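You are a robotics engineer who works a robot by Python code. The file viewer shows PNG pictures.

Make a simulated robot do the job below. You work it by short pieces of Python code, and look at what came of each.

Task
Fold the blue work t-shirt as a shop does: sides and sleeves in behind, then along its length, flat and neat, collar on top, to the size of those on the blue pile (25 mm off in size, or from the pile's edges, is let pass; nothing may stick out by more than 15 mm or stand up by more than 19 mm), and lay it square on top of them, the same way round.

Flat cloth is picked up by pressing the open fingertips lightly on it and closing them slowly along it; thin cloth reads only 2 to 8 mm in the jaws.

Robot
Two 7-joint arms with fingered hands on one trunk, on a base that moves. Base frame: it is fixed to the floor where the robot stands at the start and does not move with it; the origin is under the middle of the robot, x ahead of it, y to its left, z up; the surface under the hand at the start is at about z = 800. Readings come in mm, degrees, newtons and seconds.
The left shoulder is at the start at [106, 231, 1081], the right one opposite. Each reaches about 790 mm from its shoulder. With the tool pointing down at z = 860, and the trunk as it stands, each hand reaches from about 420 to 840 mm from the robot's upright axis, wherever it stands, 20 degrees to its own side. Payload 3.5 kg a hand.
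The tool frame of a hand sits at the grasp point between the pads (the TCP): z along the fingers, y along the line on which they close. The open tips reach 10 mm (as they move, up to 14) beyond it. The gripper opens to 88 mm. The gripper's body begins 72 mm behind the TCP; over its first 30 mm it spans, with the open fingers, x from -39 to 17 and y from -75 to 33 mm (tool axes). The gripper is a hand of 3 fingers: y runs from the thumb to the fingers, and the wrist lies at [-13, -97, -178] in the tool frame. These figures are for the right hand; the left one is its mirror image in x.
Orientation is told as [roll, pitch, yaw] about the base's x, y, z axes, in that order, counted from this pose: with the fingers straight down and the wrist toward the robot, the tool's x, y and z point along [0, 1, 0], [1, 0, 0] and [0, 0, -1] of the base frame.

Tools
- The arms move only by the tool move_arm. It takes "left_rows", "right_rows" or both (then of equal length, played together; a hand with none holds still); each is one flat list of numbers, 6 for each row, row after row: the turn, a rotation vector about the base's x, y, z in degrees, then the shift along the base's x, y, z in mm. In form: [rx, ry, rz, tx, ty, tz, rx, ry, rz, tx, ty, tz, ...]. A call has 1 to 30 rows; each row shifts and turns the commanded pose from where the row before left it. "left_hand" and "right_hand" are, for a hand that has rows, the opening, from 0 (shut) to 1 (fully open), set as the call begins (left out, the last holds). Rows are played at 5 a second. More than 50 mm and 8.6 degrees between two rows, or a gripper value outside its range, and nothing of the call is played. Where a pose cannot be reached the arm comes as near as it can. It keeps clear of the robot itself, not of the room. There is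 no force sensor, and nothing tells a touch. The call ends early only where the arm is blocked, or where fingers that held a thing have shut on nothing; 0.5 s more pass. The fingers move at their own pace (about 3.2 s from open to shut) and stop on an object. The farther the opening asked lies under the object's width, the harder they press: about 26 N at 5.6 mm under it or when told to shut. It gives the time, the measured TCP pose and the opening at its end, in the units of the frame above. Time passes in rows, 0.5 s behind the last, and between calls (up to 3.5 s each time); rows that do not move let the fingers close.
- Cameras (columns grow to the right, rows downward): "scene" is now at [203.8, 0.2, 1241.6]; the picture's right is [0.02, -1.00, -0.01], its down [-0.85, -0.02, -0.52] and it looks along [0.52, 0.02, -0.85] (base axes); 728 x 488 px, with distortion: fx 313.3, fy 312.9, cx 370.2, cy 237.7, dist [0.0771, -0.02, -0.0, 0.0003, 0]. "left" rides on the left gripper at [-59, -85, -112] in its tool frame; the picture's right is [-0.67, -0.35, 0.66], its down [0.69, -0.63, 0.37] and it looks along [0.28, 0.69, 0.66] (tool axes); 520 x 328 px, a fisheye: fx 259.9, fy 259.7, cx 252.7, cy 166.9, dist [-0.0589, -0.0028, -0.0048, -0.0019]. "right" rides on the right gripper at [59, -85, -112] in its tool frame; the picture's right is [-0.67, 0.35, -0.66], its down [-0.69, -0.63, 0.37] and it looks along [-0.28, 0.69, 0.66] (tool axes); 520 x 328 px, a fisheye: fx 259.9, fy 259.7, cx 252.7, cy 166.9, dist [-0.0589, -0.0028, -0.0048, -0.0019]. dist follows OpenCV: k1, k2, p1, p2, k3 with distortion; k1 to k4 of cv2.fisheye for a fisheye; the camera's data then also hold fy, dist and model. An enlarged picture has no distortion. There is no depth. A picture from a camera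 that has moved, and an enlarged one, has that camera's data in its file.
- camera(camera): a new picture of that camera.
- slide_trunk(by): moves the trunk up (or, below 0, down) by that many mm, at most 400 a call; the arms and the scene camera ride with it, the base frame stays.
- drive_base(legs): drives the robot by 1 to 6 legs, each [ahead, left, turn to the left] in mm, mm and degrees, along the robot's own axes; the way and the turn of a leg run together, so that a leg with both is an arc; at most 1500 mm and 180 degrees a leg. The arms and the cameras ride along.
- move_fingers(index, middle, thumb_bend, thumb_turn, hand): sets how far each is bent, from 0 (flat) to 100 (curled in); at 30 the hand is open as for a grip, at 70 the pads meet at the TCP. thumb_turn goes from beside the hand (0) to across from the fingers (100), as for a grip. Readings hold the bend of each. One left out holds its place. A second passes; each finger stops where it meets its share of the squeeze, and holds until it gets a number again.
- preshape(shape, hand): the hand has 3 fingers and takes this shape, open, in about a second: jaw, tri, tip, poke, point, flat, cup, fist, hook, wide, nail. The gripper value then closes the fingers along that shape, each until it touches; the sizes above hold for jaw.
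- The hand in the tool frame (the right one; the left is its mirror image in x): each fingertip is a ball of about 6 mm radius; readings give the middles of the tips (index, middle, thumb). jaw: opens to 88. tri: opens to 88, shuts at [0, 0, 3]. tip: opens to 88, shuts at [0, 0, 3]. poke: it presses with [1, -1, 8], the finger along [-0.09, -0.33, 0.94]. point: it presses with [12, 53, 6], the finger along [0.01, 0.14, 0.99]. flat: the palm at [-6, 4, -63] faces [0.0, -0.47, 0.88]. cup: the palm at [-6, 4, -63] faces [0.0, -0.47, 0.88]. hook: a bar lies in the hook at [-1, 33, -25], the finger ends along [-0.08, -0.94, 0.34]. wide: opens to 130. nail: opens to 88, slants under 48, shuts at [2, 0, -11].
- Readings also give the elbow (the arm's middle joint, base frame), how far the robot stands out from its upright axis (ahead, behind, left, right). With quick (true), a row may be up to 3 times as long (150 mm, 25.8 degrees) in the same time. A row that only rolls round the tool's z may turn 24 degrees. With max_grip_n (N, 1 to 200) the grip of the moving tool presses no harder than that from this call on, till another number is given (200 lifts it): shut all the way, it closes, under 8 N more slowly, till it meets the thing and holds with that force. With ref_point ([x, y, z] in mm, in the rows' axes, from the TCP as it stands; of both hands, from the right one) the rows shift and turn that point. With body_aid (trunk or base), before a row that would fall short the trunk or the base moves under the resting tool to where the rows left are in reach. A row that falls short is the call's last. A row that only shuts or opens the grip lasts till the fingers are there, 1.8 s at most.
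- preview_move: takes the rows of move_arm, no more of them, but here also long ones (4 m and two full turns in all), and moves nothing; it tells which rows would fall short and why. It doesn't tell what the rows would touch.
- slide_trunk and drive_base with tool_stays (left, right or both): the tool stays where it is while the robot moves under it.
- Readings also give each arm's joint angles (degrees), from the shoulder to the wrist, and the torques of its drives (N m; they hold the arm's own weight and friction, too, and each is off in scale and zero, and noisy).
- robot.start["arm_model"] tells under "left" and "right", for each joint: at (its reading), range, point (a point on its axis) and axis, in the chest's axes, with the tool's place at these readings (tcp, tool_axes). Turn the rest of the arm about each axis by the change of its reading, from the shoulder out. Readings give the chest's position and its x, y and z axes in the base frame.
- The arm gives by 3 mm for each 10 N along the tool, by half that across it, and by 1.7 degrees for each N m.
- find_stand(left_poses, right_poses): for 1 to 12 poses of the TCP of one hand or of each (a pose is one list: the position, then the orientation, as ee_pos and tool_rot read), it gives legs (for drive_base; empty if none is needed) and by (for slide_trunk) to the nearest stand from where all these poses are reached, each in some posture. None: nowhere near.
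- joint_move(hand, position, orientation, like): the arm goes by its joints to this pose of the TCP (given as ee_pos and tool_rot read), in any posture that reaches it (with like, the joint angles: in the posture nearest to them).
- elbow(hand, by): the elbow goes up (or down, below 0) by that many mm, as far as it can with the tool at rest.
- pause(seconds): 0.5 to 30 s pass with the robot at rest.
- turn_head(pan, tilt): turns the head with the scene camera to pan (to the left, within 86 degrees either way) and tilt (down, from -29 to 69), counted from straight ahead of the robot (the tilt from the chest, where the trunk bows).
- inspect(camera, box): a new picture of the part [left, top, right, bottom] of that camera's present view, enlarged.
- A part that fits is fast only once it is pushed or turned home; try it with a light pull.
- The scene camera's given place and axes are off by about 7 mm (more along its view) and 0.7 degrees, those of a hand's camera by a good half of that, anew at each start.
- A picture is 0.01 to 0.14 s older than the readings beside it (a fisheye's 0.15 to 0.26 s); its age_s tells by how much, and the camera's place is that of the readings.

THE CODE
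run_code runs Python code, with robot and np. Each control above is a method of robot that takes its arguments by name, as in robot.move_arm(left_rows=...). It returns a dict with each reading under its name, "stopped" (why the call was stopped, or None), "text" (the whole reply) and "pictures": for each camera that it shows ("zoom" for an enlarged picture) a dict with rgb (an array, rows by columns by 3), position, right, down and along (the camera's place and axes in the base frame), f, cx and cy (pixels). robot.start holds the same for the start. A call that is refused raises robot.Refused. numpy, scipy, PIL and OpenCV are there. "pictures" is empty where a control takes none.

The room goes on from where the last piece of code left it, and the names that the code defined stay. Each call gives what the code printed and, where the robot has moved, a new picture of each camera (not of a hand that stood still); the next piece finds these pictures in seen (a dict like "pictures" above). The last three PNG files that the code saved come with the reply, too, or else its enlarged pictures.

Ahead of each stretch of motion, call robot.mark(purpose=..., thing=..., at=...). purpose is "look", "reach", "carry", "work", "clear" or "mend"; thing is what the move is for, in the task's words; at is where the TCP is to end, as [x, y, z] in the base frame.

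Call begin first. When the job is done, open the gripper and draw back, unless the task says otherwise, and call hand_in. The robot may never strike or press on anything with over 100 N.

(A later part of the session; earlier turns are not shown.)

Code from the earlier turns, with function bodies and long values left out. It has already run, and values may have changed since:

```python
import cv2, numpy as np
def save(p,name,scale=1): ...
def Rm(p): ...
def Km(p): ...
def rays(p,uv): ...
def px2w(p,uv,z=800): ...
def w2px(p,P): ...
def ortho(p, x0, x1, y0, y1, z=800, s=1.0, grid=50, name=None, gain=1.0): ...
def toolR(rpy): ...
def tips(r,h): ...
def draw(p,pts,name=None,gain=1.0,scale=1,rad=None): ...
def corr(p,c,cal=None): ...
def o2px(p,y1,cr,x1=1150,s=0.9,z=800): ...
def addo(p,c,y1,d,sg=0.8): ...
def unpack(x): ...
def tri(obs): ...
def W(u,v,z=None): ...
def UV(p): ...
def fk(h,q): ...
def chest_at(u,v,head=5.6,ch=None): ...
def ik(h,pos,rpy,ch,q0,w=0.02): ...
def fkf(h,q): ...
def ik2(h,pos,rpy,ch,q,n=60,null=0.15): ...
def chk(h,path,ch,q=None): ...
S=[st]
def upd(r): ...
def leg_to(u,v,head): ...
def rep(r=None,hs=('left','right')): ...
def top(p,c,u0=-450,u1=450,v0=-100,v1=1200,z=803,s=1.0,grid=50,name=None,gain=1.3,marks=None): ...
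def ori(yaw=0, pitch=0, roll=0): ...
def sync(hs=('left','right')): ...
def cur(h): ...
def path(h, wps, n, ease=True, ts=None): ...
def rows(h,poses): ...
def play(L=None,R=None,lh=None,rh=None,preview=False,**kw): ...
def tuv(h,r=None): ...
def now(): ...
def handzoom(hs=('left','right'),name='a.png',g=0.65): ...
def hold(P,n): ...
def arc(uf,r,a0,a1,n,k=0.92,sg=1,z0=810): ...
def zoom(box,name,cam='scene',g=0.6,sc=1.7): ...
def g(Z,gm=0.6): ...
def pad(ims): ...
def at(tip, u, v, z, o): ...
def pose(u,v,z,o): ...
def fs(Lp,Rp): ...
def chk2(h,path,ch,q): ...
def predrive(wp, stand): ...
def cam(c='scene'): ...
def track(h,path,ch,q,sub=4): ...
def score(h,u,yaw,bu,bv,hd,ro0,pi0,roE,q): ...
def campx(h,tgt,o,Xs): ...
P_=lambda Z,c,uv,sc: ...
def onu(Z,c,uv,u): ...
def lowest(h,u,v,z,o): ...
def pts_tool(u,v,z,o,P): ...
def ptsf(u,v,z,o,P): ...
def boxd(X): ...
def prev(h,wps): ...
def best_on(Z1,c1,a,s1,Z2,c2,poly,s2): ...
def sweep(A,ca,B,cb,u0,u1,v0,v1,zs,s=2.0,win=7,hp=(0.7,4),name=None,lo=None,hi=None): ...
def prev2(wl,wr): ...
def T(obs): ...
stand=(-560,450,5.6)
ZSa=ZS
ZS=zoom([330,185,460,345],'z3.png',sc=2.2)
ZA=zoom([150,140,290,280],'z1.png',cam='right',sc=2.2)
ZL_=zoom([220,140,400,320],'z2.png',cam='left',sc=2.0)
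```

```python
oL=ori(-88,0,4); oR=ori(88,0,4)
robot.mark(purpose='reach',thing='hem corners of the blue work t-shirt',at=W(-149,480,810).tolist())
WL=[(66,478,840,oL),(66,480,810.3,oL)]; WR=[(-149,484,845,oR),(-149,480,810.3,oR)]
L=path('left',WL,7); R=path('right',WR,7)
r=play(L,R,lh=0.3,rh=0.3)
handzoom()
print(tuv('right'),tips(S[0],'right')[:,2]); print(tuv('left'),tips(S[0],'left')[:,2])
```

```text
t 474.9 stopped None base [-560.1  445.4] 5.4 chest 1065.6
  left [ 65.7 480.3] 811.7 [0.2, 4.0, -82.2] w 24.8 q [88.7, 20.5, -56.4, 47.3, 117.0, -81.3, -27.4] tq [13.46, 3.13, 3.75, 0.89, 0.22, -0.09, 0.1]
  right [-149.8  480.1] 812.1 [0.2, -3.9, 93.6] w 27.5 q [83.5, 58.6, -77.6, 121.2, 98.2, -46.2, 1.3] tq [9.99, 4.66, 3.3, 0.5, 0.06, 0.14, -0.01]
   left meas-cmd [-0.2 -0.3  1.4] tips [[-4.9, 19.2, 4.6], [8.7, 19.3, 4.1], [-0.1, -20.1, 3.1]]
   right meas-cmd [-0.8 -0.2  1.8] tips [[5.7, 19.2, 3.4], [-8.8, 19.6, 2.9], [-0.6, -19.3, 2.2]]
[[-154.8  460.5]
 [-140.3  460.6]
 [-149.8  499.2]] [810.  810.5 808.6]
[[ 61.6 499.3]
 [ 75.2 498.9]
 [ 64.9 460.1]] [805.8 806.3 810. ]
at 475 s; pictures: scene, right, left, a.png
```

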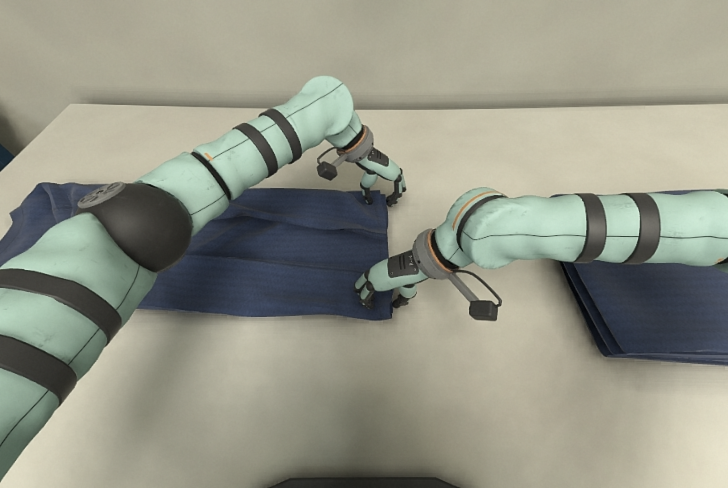

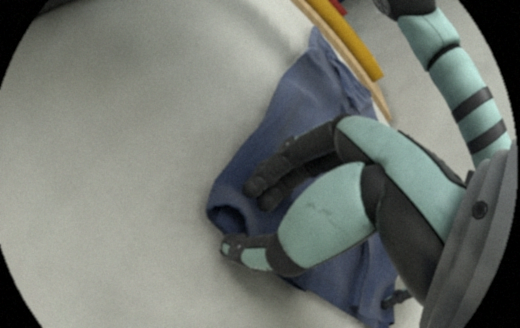

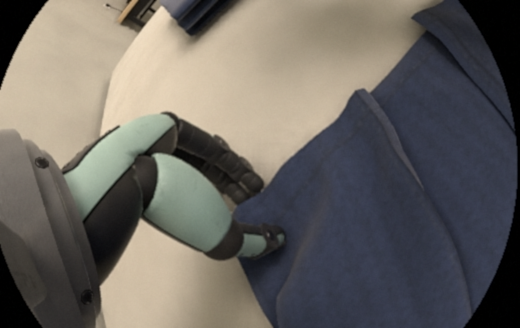

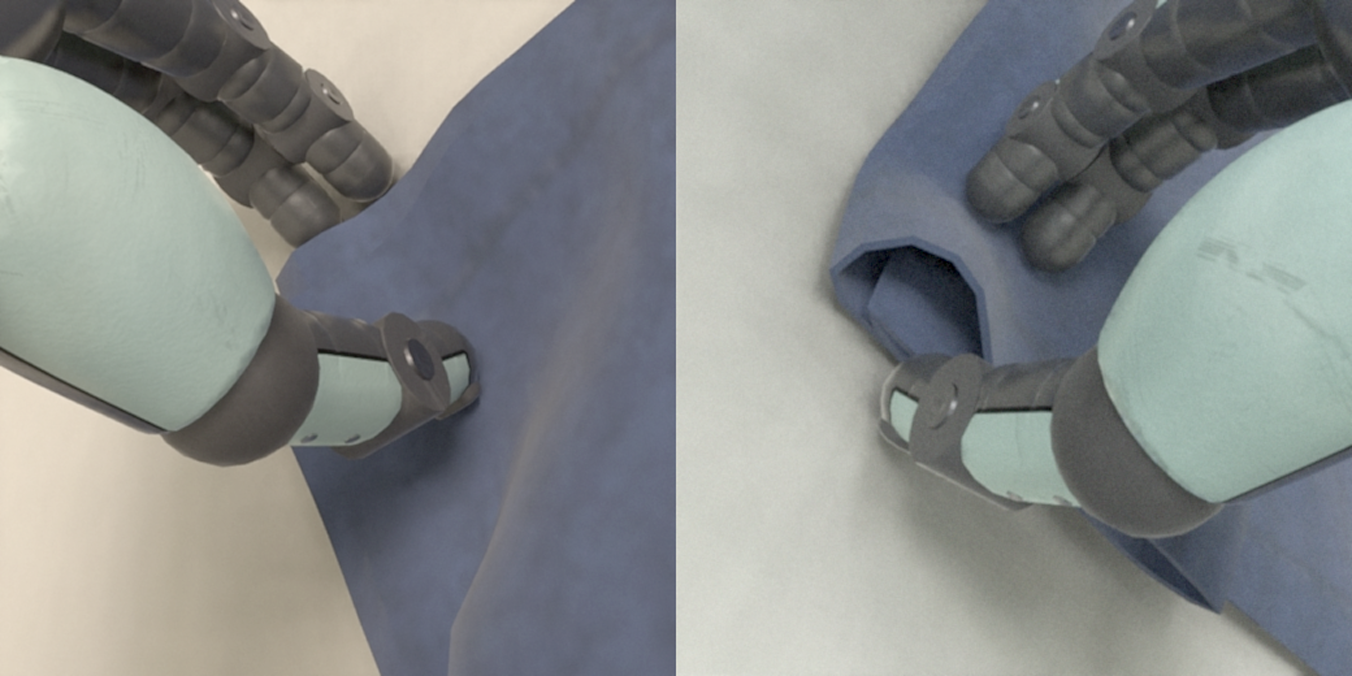

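```python
oR=ori(88,0,8)
L=hold(path('left',[(66,480,810.3,oL),(66,465,810.3,oL)],7,ease=False,ts=[0.14,1]),1)
R=hold(path('right',[(-149,480,809.0,oR),(-149,465,809.5,oR)],7,ease=False,ts=[0.14,1]),1)
r=play(L,R,lh=0.0,rh=0.0)
robot.mark(purpose='work',thing='blue work t-shirt: fold the hem up to the shoulders',at=W(-40,450,850).tolist())
L=path('left',[(67,455,850,ori(-88,0,0))],4); R=path('right',[(-149,455,850,ori(88,0,2))],4)
r=play(L,R)
handzoom()
ZS=zoom([250,165,460,345],'z3.png',sc=1.8)
```

```text
t 477.2 stopped None base [-560.1  445.4] 5.4 chest 1065.5
  left [ 65.5 466.6] 811.9 [0.2, 4.0, -82.2] w 0.0 q [87.6, 22.7, -56.0, 49.7, 117.3, -81.9, -27.2] tq [13.03, 4.22, 3.74, 0.89, -0.08, -0.06, 0.05]
  right [-149.   465.8] 812.4 [0.3, -8.1, 93.6] w 0.0 q [81.1, 57.3, -76.1, 120.2, 97.1, -42.6, -1.1] tq [8.56, 4.02, 2.41, 0.73, 0.0, -0.02, -0.02]
   left meas-cmd [-0.4 -1.7  1.6] tips [[-4.6, -0.5, 2.5], [8.8, 0.0, 3.0], [-0.1, -10.0, 1.5]]
   right meas-cmd [ 0.1 -0.8  2.9] tips [[4.4, 2.0, 2.6], [-8.2, 4.2, 1.7], [-0.5, -8.9, 4.2]]
t 478.6 stopped None base [-560.1  445.4] 5.4 chest 1065.3
  left [ 67.3 454.5] 851.0 [0.0, 0.3, -82.2] w 0.0 q [88.0, 27.4, -52.9, 55.1, 120.8, -84.2, -25.0] tq [15.5, 3.52, 5.34, 1.19, 0.46, 0.3, 0.09]
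  right [-148.9  454.8] 850.5 [-0.1, -2.3, 93.6] w 0.0 q [90.8, 55.5, -76.9, 121.1, 101.1, -50.8, 9.1] tq [11.9, 5.44, 4.24, 0.26, 0.12, 0.48, 0.01]
   left meas-cmd [0.2 0.5 1. ] tips [[-6.3, 1.6, 2.5], [9.1, -2.0, 2.9], [-0.1, -10.0, 1.5]]
   right meas-cmd [0.1 0.2 0.5] tips [[5.5, 1.5, 4.4], [-11.7, 3.0, 2.2], [-0.4, -9.1, 2.8]]
at 479 s; pictures: scene, right, left, a.png, z3.png
```

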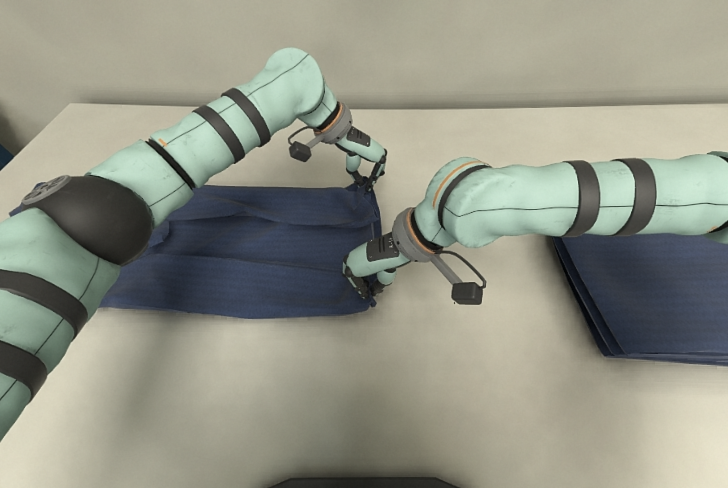

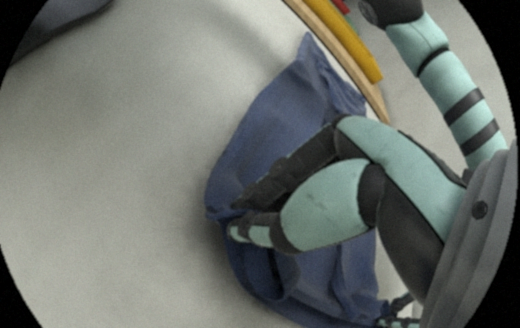

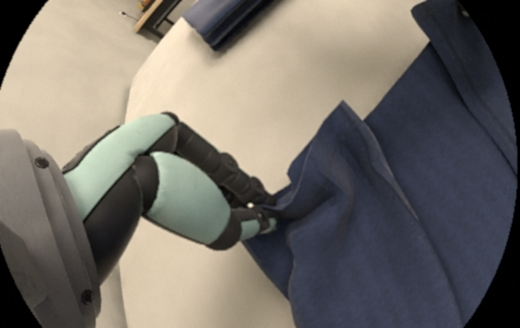

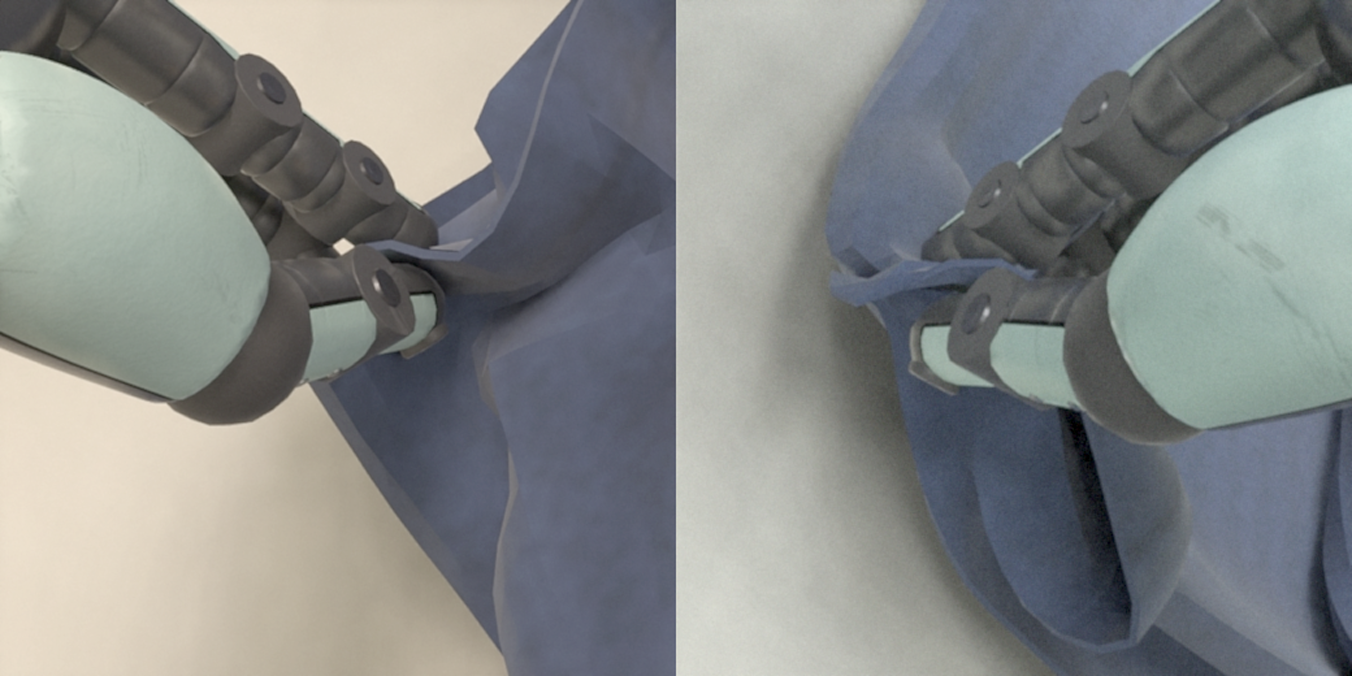

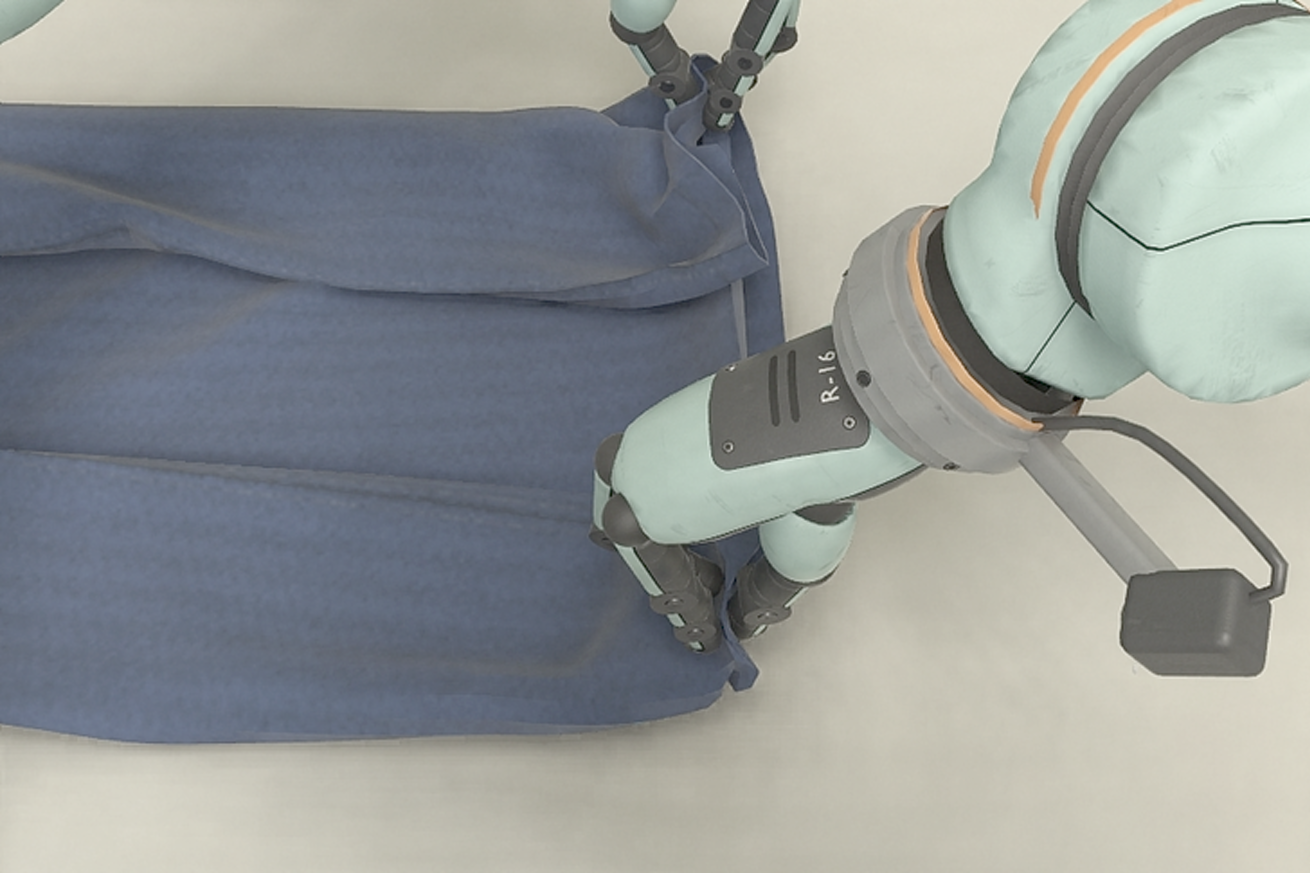

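```python
stand=(-560,40,5.6); ch=chest_at(*stand)
q=chk2('left',[(73,-50,950,ori(-85,0,-15)),(76,-105,880,ori(-85,0,-22)),(76,-122,835,ori(-85,0,-25))],ch,S[0]['left_joint angles'])
q=chk2('right',[(-143,-50,950,ori(85,0,-12)),(-140,-105,880,ori(85,0,-18)),(-140,-122,835,ori(85,0,-20))],ch,S[0]['right_joint angles'])
WL=[(69,420,910,ori(-87,0,-7)),(72,355,950,ori(-85,0,-15))]; WR=[(-147,420,910,ori(87,0,-5)),(-144,355,950,ori(85,0,-12))]
L=path('left',WL,7); R=path('right',WR,7)
t=play(L,R,preview=True)
```

```text
left 73 -50 950 [  77.2   30.7  -14.    62.6  122.5 -110.2  -15.5] err 0.0 elb [-173.5 -265.5] 978 mg 42
  left 76 -105 880 [  67.5   29.    -2.4   57.4  122.6 -113.6  -28. ] err 0.0 elb [-196.3 -277.6] 932 mg 41
  left 76 -122 835 [  64.6   26.     4.3   51.2  120.1 -115.7  -36. ] err 0.0 elb [-203.9 -270.9] 914 mg 44
  right -143 -50 950 [104.6  30.6 -64.2 101.3 116.6 -88.   34.2] err 0.0 elb [-150.4  291.9] 1099 mg 43
  right -140 -105 880 [101.2  14.9 -68.   86.8 109.  -91.3  33.8] err 0.0 elb [-155.1  218.5] 1055 mg 38
  right -140 -122 835 [ 97.6   8.9 -69.9  80.3 103.8 -90.5  31.6] err 0.0 elb [-164.   194.6] 1027 mg 32
left_rows 7 max step 24.8 2.8
right_rows 7 max step 24.8 2.6
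every row is in reach
left fingertips at the last pose, as now bent (base frame): [[735.0, -280.0, 948.0], [750.0, -274.0, 947.0], [739.0, -268.0, 946.0]]
right fingertips at the last pose, as now bent (base frame): [[522.0, -296.0, 946.0], [538.0, -294.0, 948.0], [527.0, -306.0, 949.0]]
at 479 s; pictures: scene
```

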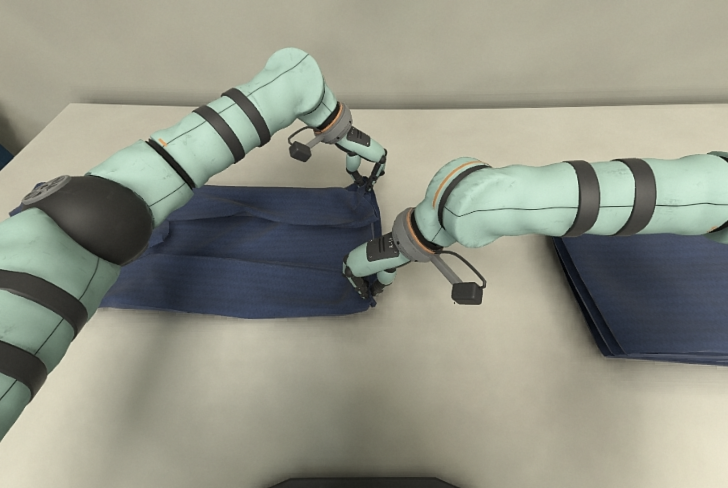

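```python
robot.mark(purpose='work',thing='blue work t-shirt: fold the hem up to the shoulders',at=W(-32,-50,950).tolist())
r=play(L,R)
ZS=zoom([130,120,430,345],'z3.png',sc=1.8)
ZA=zoom([100,0,428,328],'z1.png',cam='right',sc=1.8)
```

```text
t 481.9 stopped None base [-560.1  445.4] 5.4 chest 1065.2
  left [ 71.3 355.1] 950.2 [-1.2, -14.9, -79.1] w 0.0 q [83.7, 45.0, -41.3, 64.9, 137.9, -89.0, -26.3] tq [14.96, 5.0, 5.89, 1.44, 0.53, 0.43, 0.15]
  right [-143.6  353.8] 949.5 [-1.4, 12.0, 90.6] w 0.0 q [117.6, 34.3, -79.3, 101.5, 121.0, -70.5, 26.3] tq [12.85, 6.25, 4.33, -1.12, 0.0, 0.26, 0.01]
   left meas-cmd [-0.7 -0.1  0.2] tips [[-6.3, 1.6, 2.5], [9.7, -1.4, 3.3], [-1.1, -9.4, 1.7]]
   right meas-cmd [ 0.3  1.3 -0.5] tips [[4.3, 2.2, 3.4], [-11.7, 3.0, 2.2], [-0.4, -9.1, 2.8]]
at 483 s; pictures: scene, right, left, z3.png, z1.png
```

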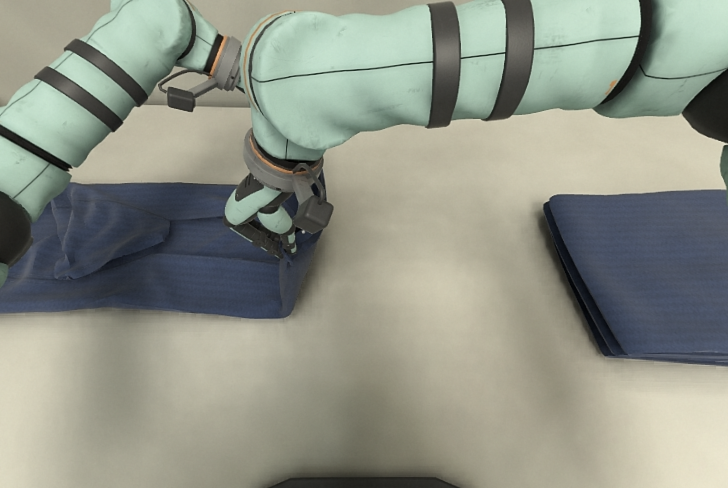

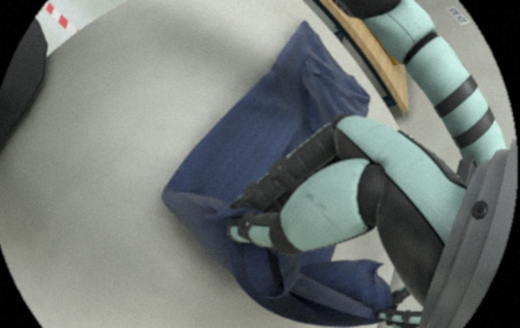

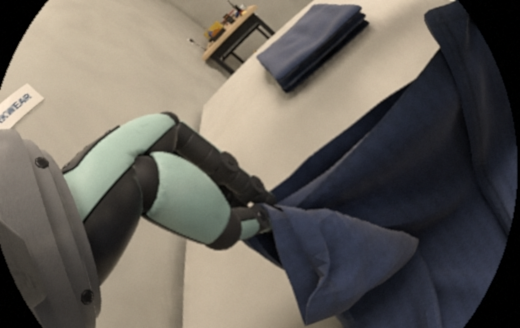

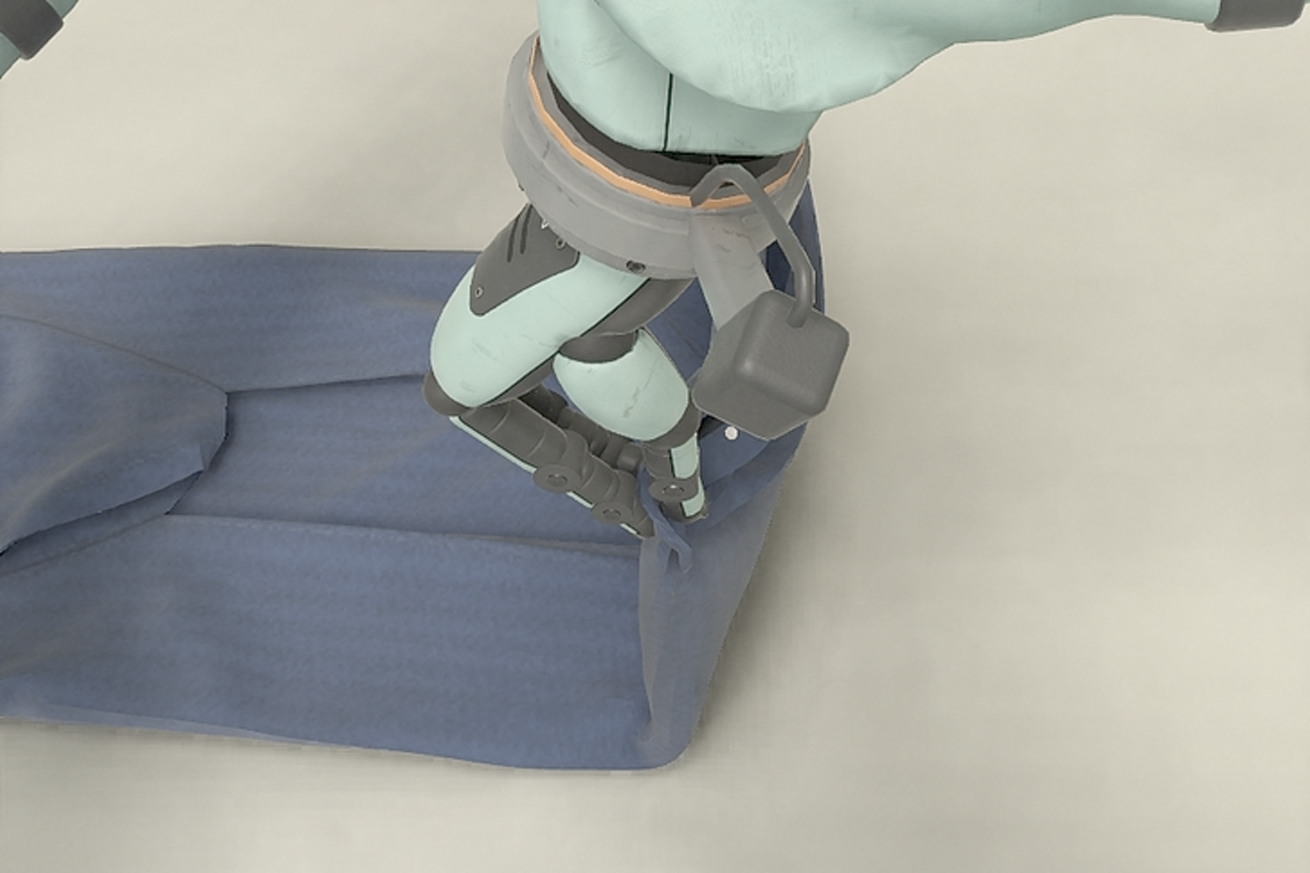

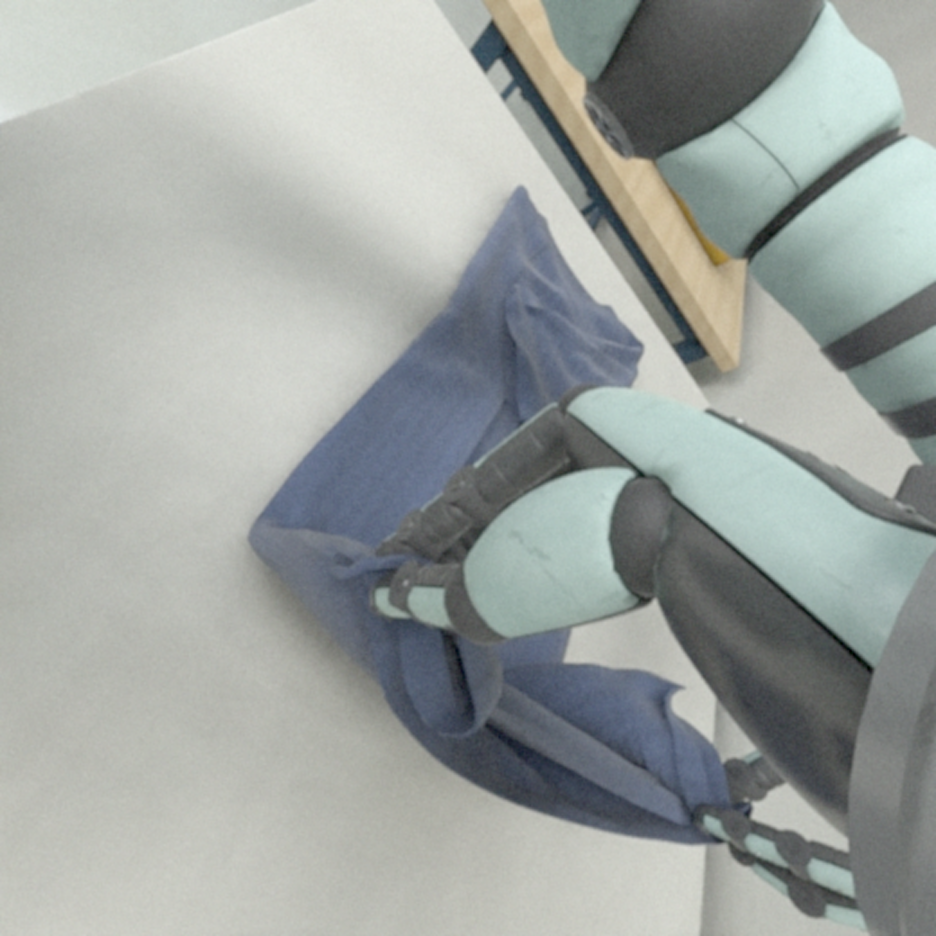

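```python
ZL_=zoom([200,0,520,320],'z2.png',cam='left',sc=2.2,g=0.5)
ZA=zoom([270,200,410,328],'z1.png',cam='right',sc=2.0,g=0.5)
```

```text
at 483 s; pictures: z2.png, z1.png
```

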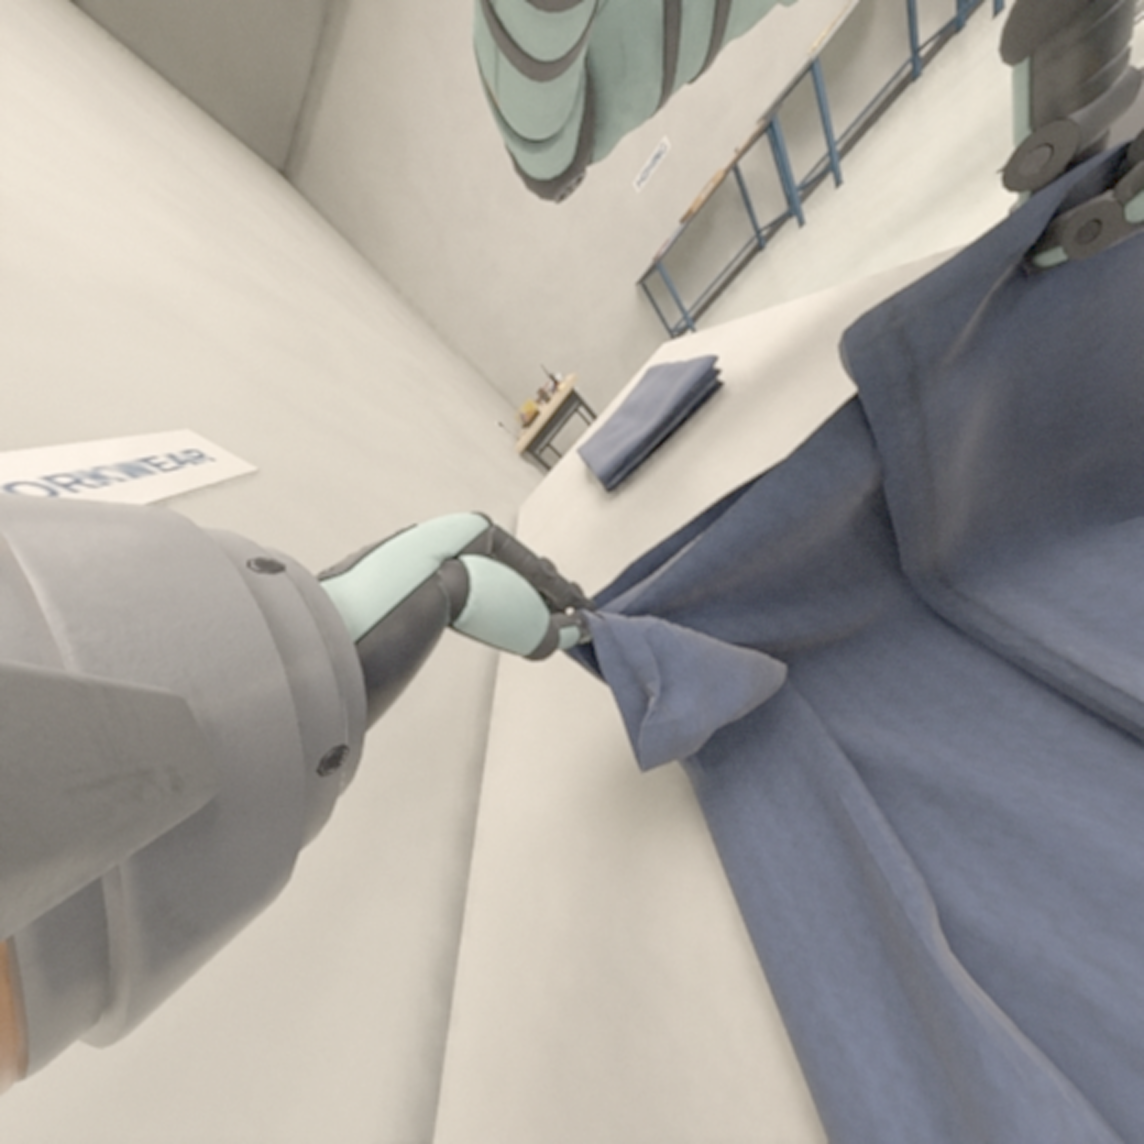

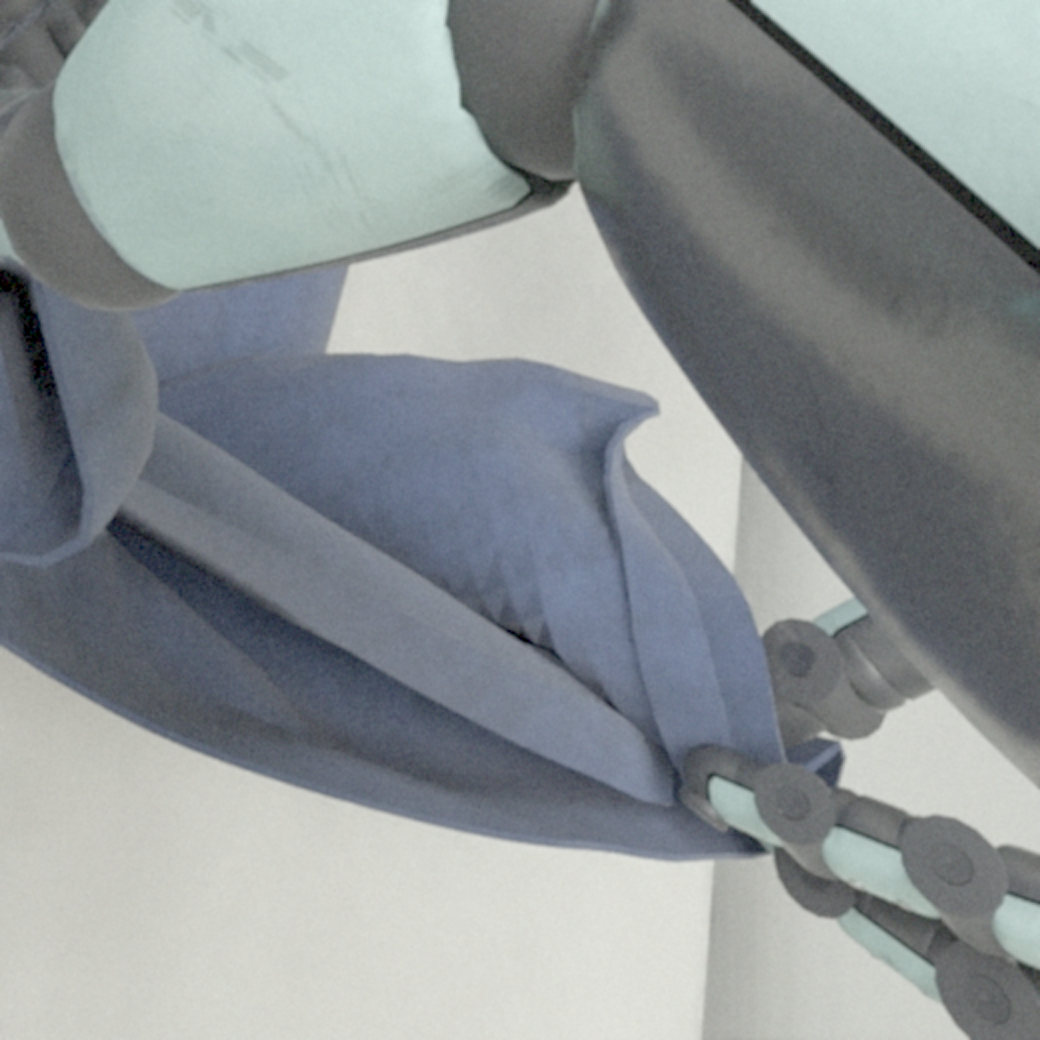

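```python
T([P_(ZL_,'left',(645,768),2.2),P_(ZA,'right',(658,408),2.0)])
T([P_(ZL_,'left',(660,692),2.2),P_(ZA,'right',(612,445),2.0)])
T([P_(ZL_,'left',(787,668),2.2),P_(ZA,'right',(330,355),2.0)])
L=path('left',[(74,355,950,ori(-55,0,-15))],5)
t=play(L,None,preview=True)
if 'every row' in t['text']:
    r=play(L,None)
    ZL_=zoom([200,0,520,320],'z2.png',cam='left',sc=2.0,g=0.5)
    ZA=zoom([270,200,410,328],'z1.png',cam='right',sc=2.0,g=0.5)
```

```text
[ 72.8 286.7] 927.2 [2.2, 2.2]
[ 51.4 305.9] 931.3 [0.3, 0.3]
[  8.5 309.9] 892.8 [2.5, 2.5]
left_rows 5 max step 0.5 7.6
every row is in reach
left fingertips at the last pose, as now bent (base frame): [[739.0, -282.0, 948.0], [750.0, -271.0, 946.0], [737.0, -272.0, 947.0]]
t 484.4 stopped None base [-560.1  445.4] 5.4 chest 1064.9
  left [ 72.8 356.1] 949.9 [-8.6, -12.5, -48.6] w 0.0 q [83.0, 54.2, -49.2, 82.6, 117.3, -65.5, 5.7] tq [13.17, 4.73, 7.11, 0.33, 0.41, 0.42, 0.11]
   left meas-cmd [-1.1 -1.2 -0.1] tips [[-6.3, 1.6, 2.5], [9.5, -2.6, 2.4], [-0.6, -9.5, 1.7]]
at 485 s; pictures: scene, left, z2.png, z1.png
```

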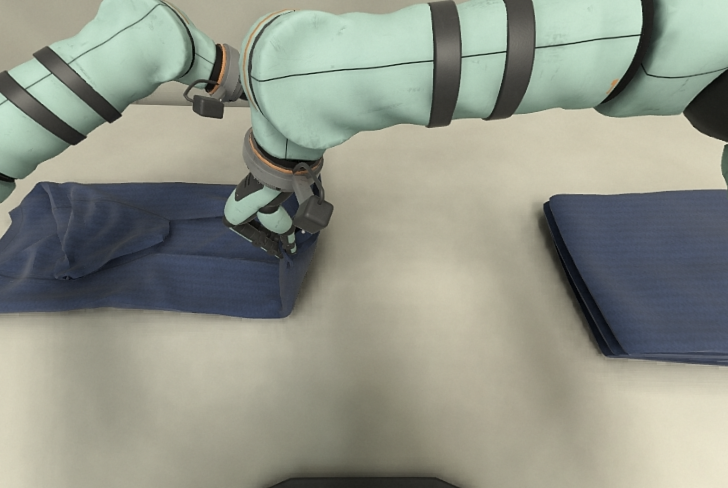

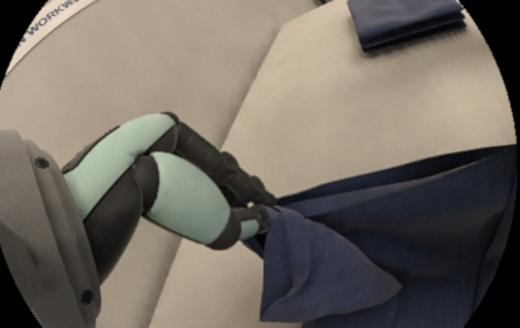

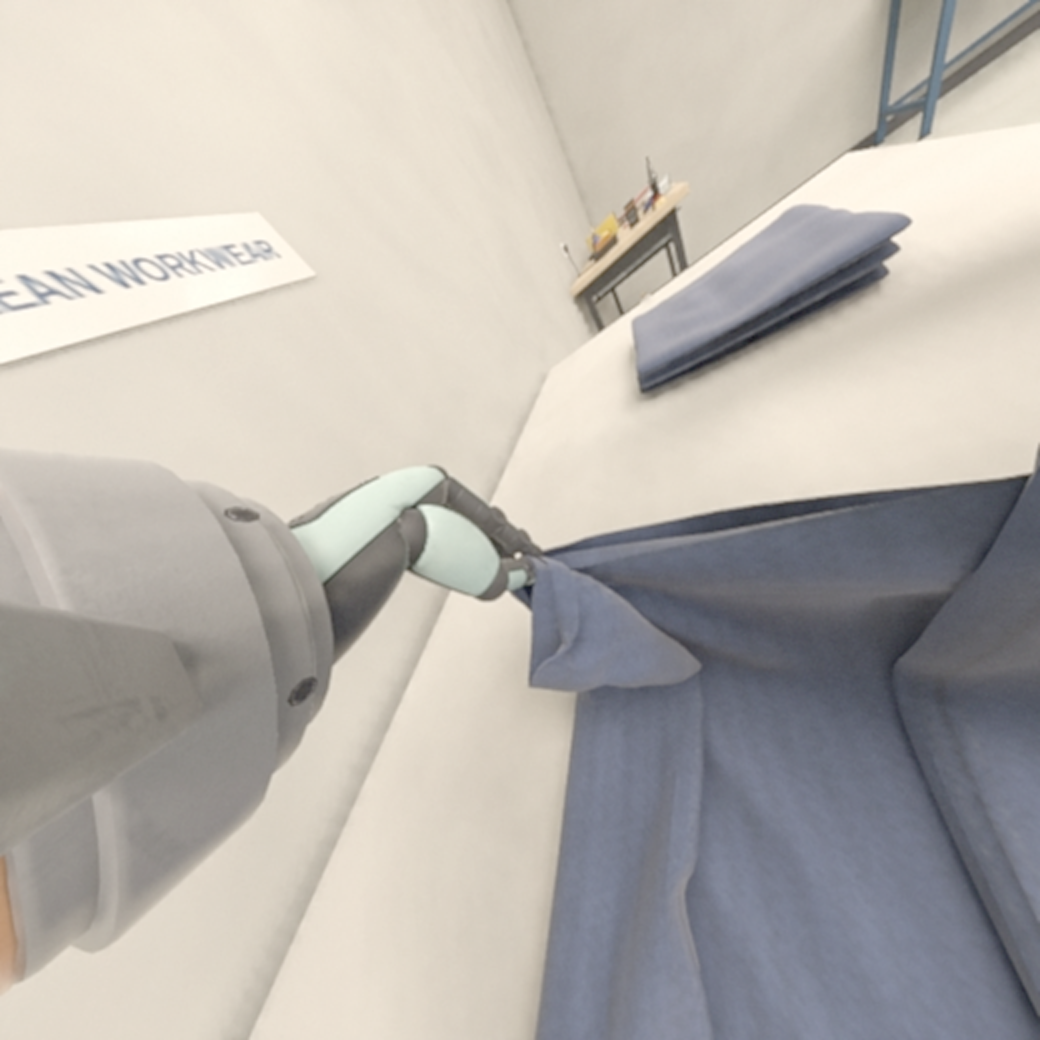

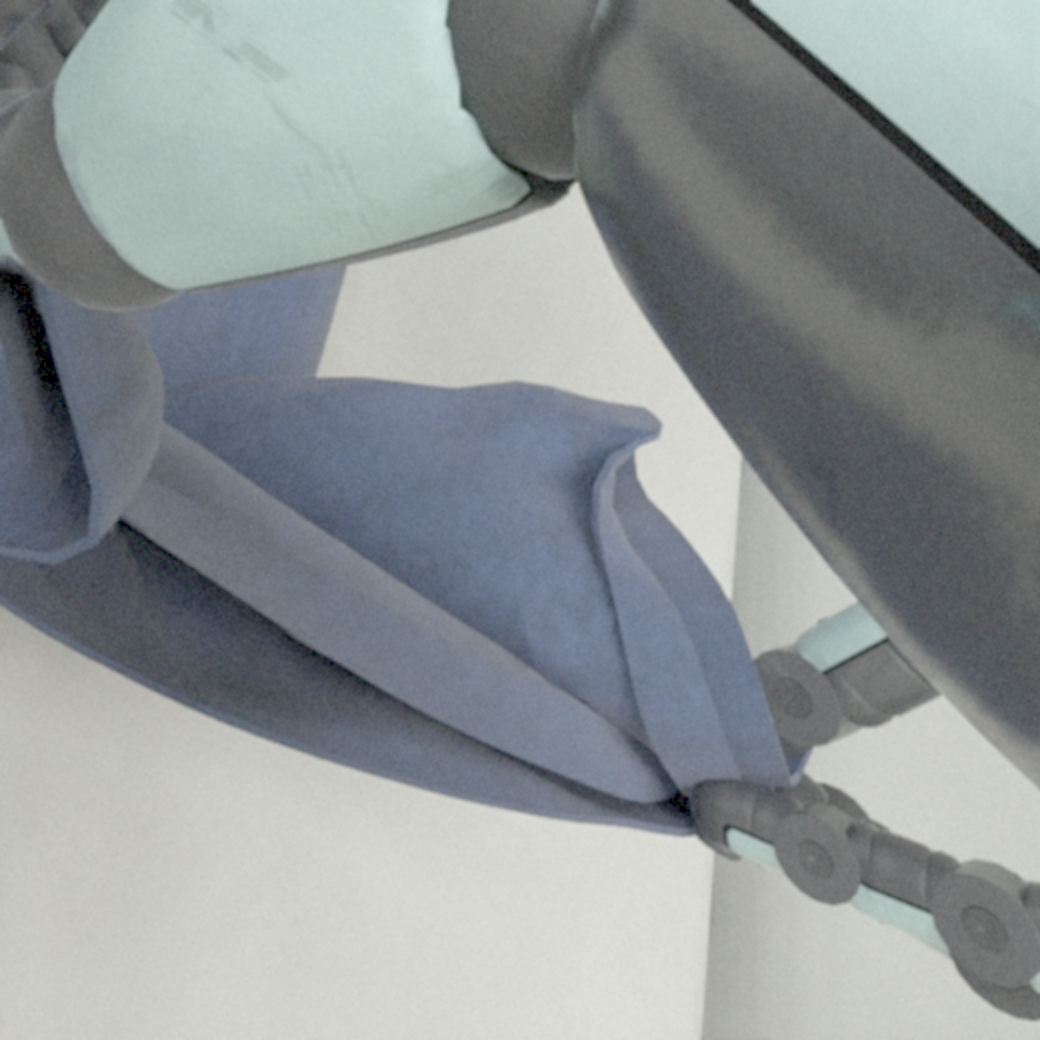

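```python
robot.mark(purpose='work',thing='blue work t-shirt: fold the hem up to the shoulders',at=W(-35,-45,950).tolist())
r=upd(robot.drive_base(legs=[leg_to(-560,45,5.6)])); sync(); rep()
ZL_=zoom([200,0,520,320],'z2.png',cam='left',sc=2.0,g=0.5)
ZS=zoom([220,120,520,345],'z3.png',sc=1.8)
```

```text
t 488.0 stopped None base [-563.4   48.4] 5.1 chest 1064.9
  left [ 74.3 -43.8] 950.3 [-8.5, -12.3, -48.4] w 0.0 q [83.2, 54.3, -49.4, 82.8, 116.9, -65.5, 6.3] tq [13.06, 5.94, 7.16, 0.56, 0.36, 0.45, 0.12]
  right [-142.3  -46.1] 950.1 [-1.4, 11.8, 90.5] w 0.0 q [117.6, 34.5, -79.2, 101.6, 121.0, -70.6, 26.3] tq [13.63, 5.06, 4.2, -1.25, 0.08, 0.22, 0.05]
at 489 s; pictures: scene, right, left, z2.png, z3.png
```

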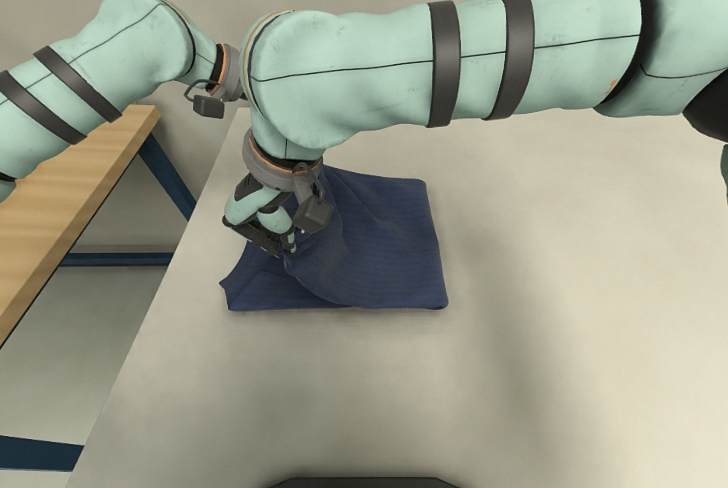

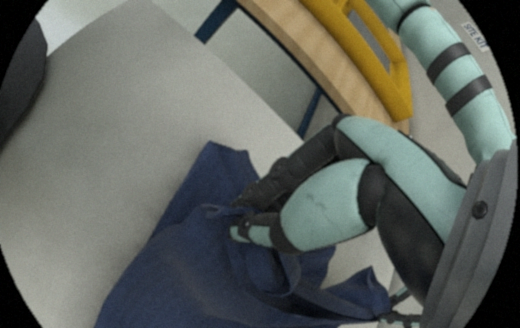

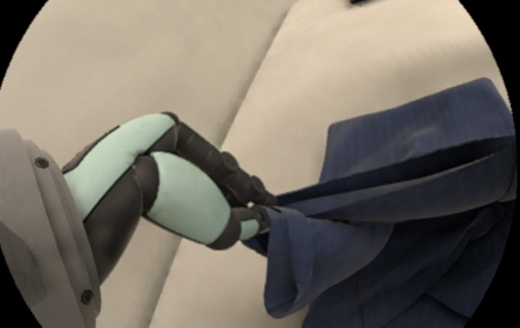

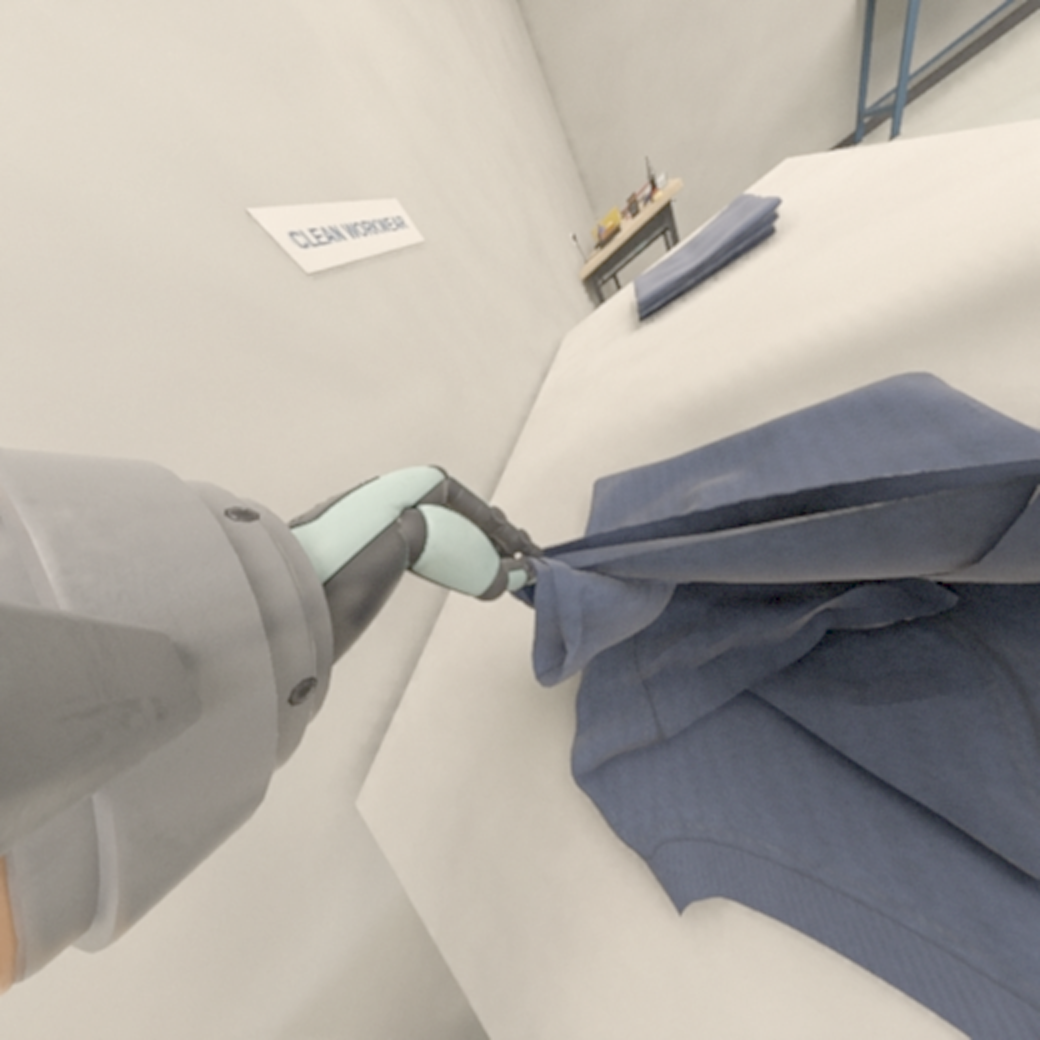

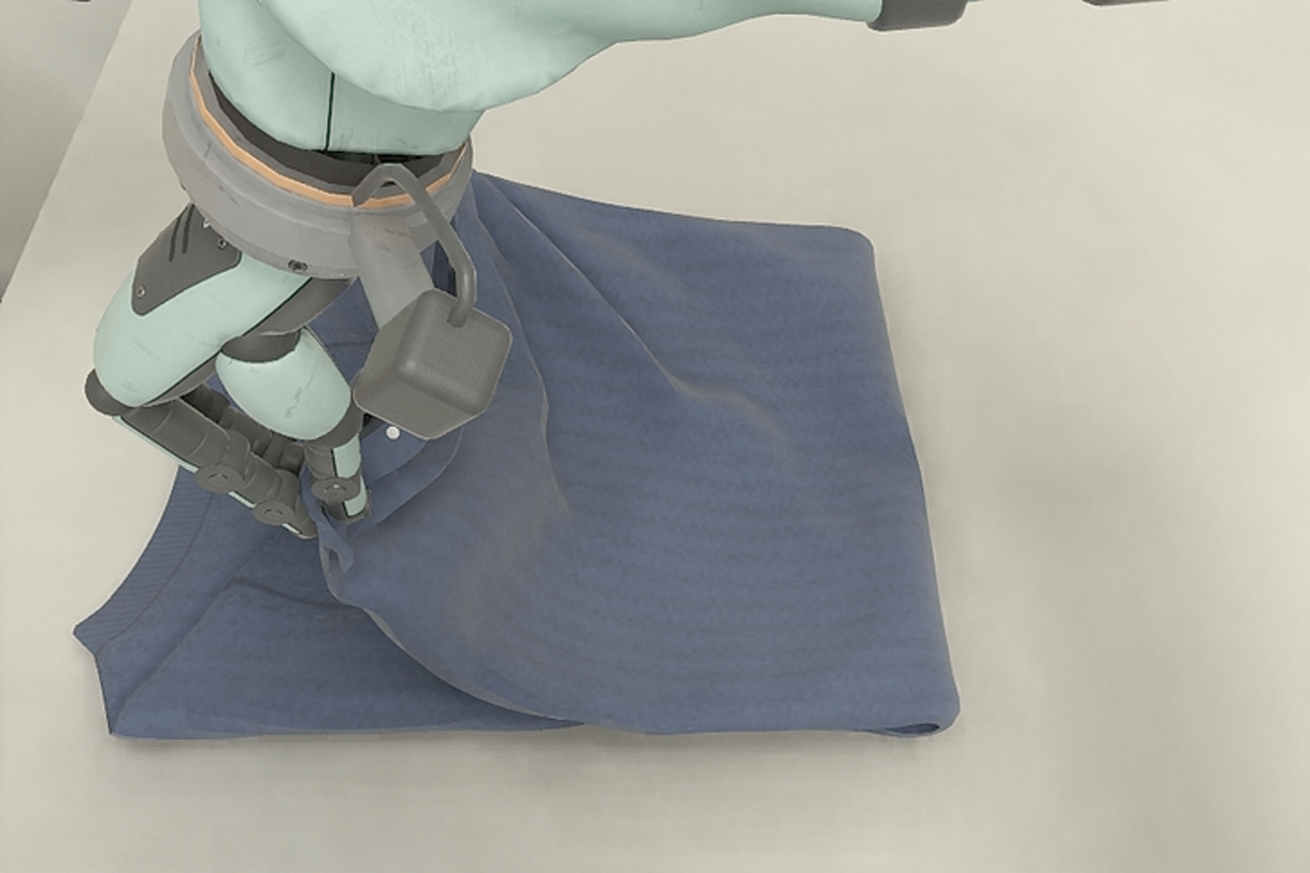

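```python
ZA=zoom([270,200,410,328],'z1.png',cam='right',sc=2.0,g=0.5)
ZL2=zoom([230,168,390,328],'z2.png',cam='left',sc=2.0,g=0.5)
p=cam('scene'); top(p,'scene',-220,200,-250,250,z=815,s=2.2,name='t.png')
for nm,uv,z in [('far sh corner',(578,778),818),('far collar pt',(681,912),806)]:
    X=px2w(corr(ZL_,'left'),[np.array(uv)/2.0],z)[0]; print(nm,UV(X).round(1))
```

```text
far sh corner [  94.2 -149.3]
far collar pt [  35.4 -180.5]
at 489 s; pictures: z1.png, z2.png, t.png
```

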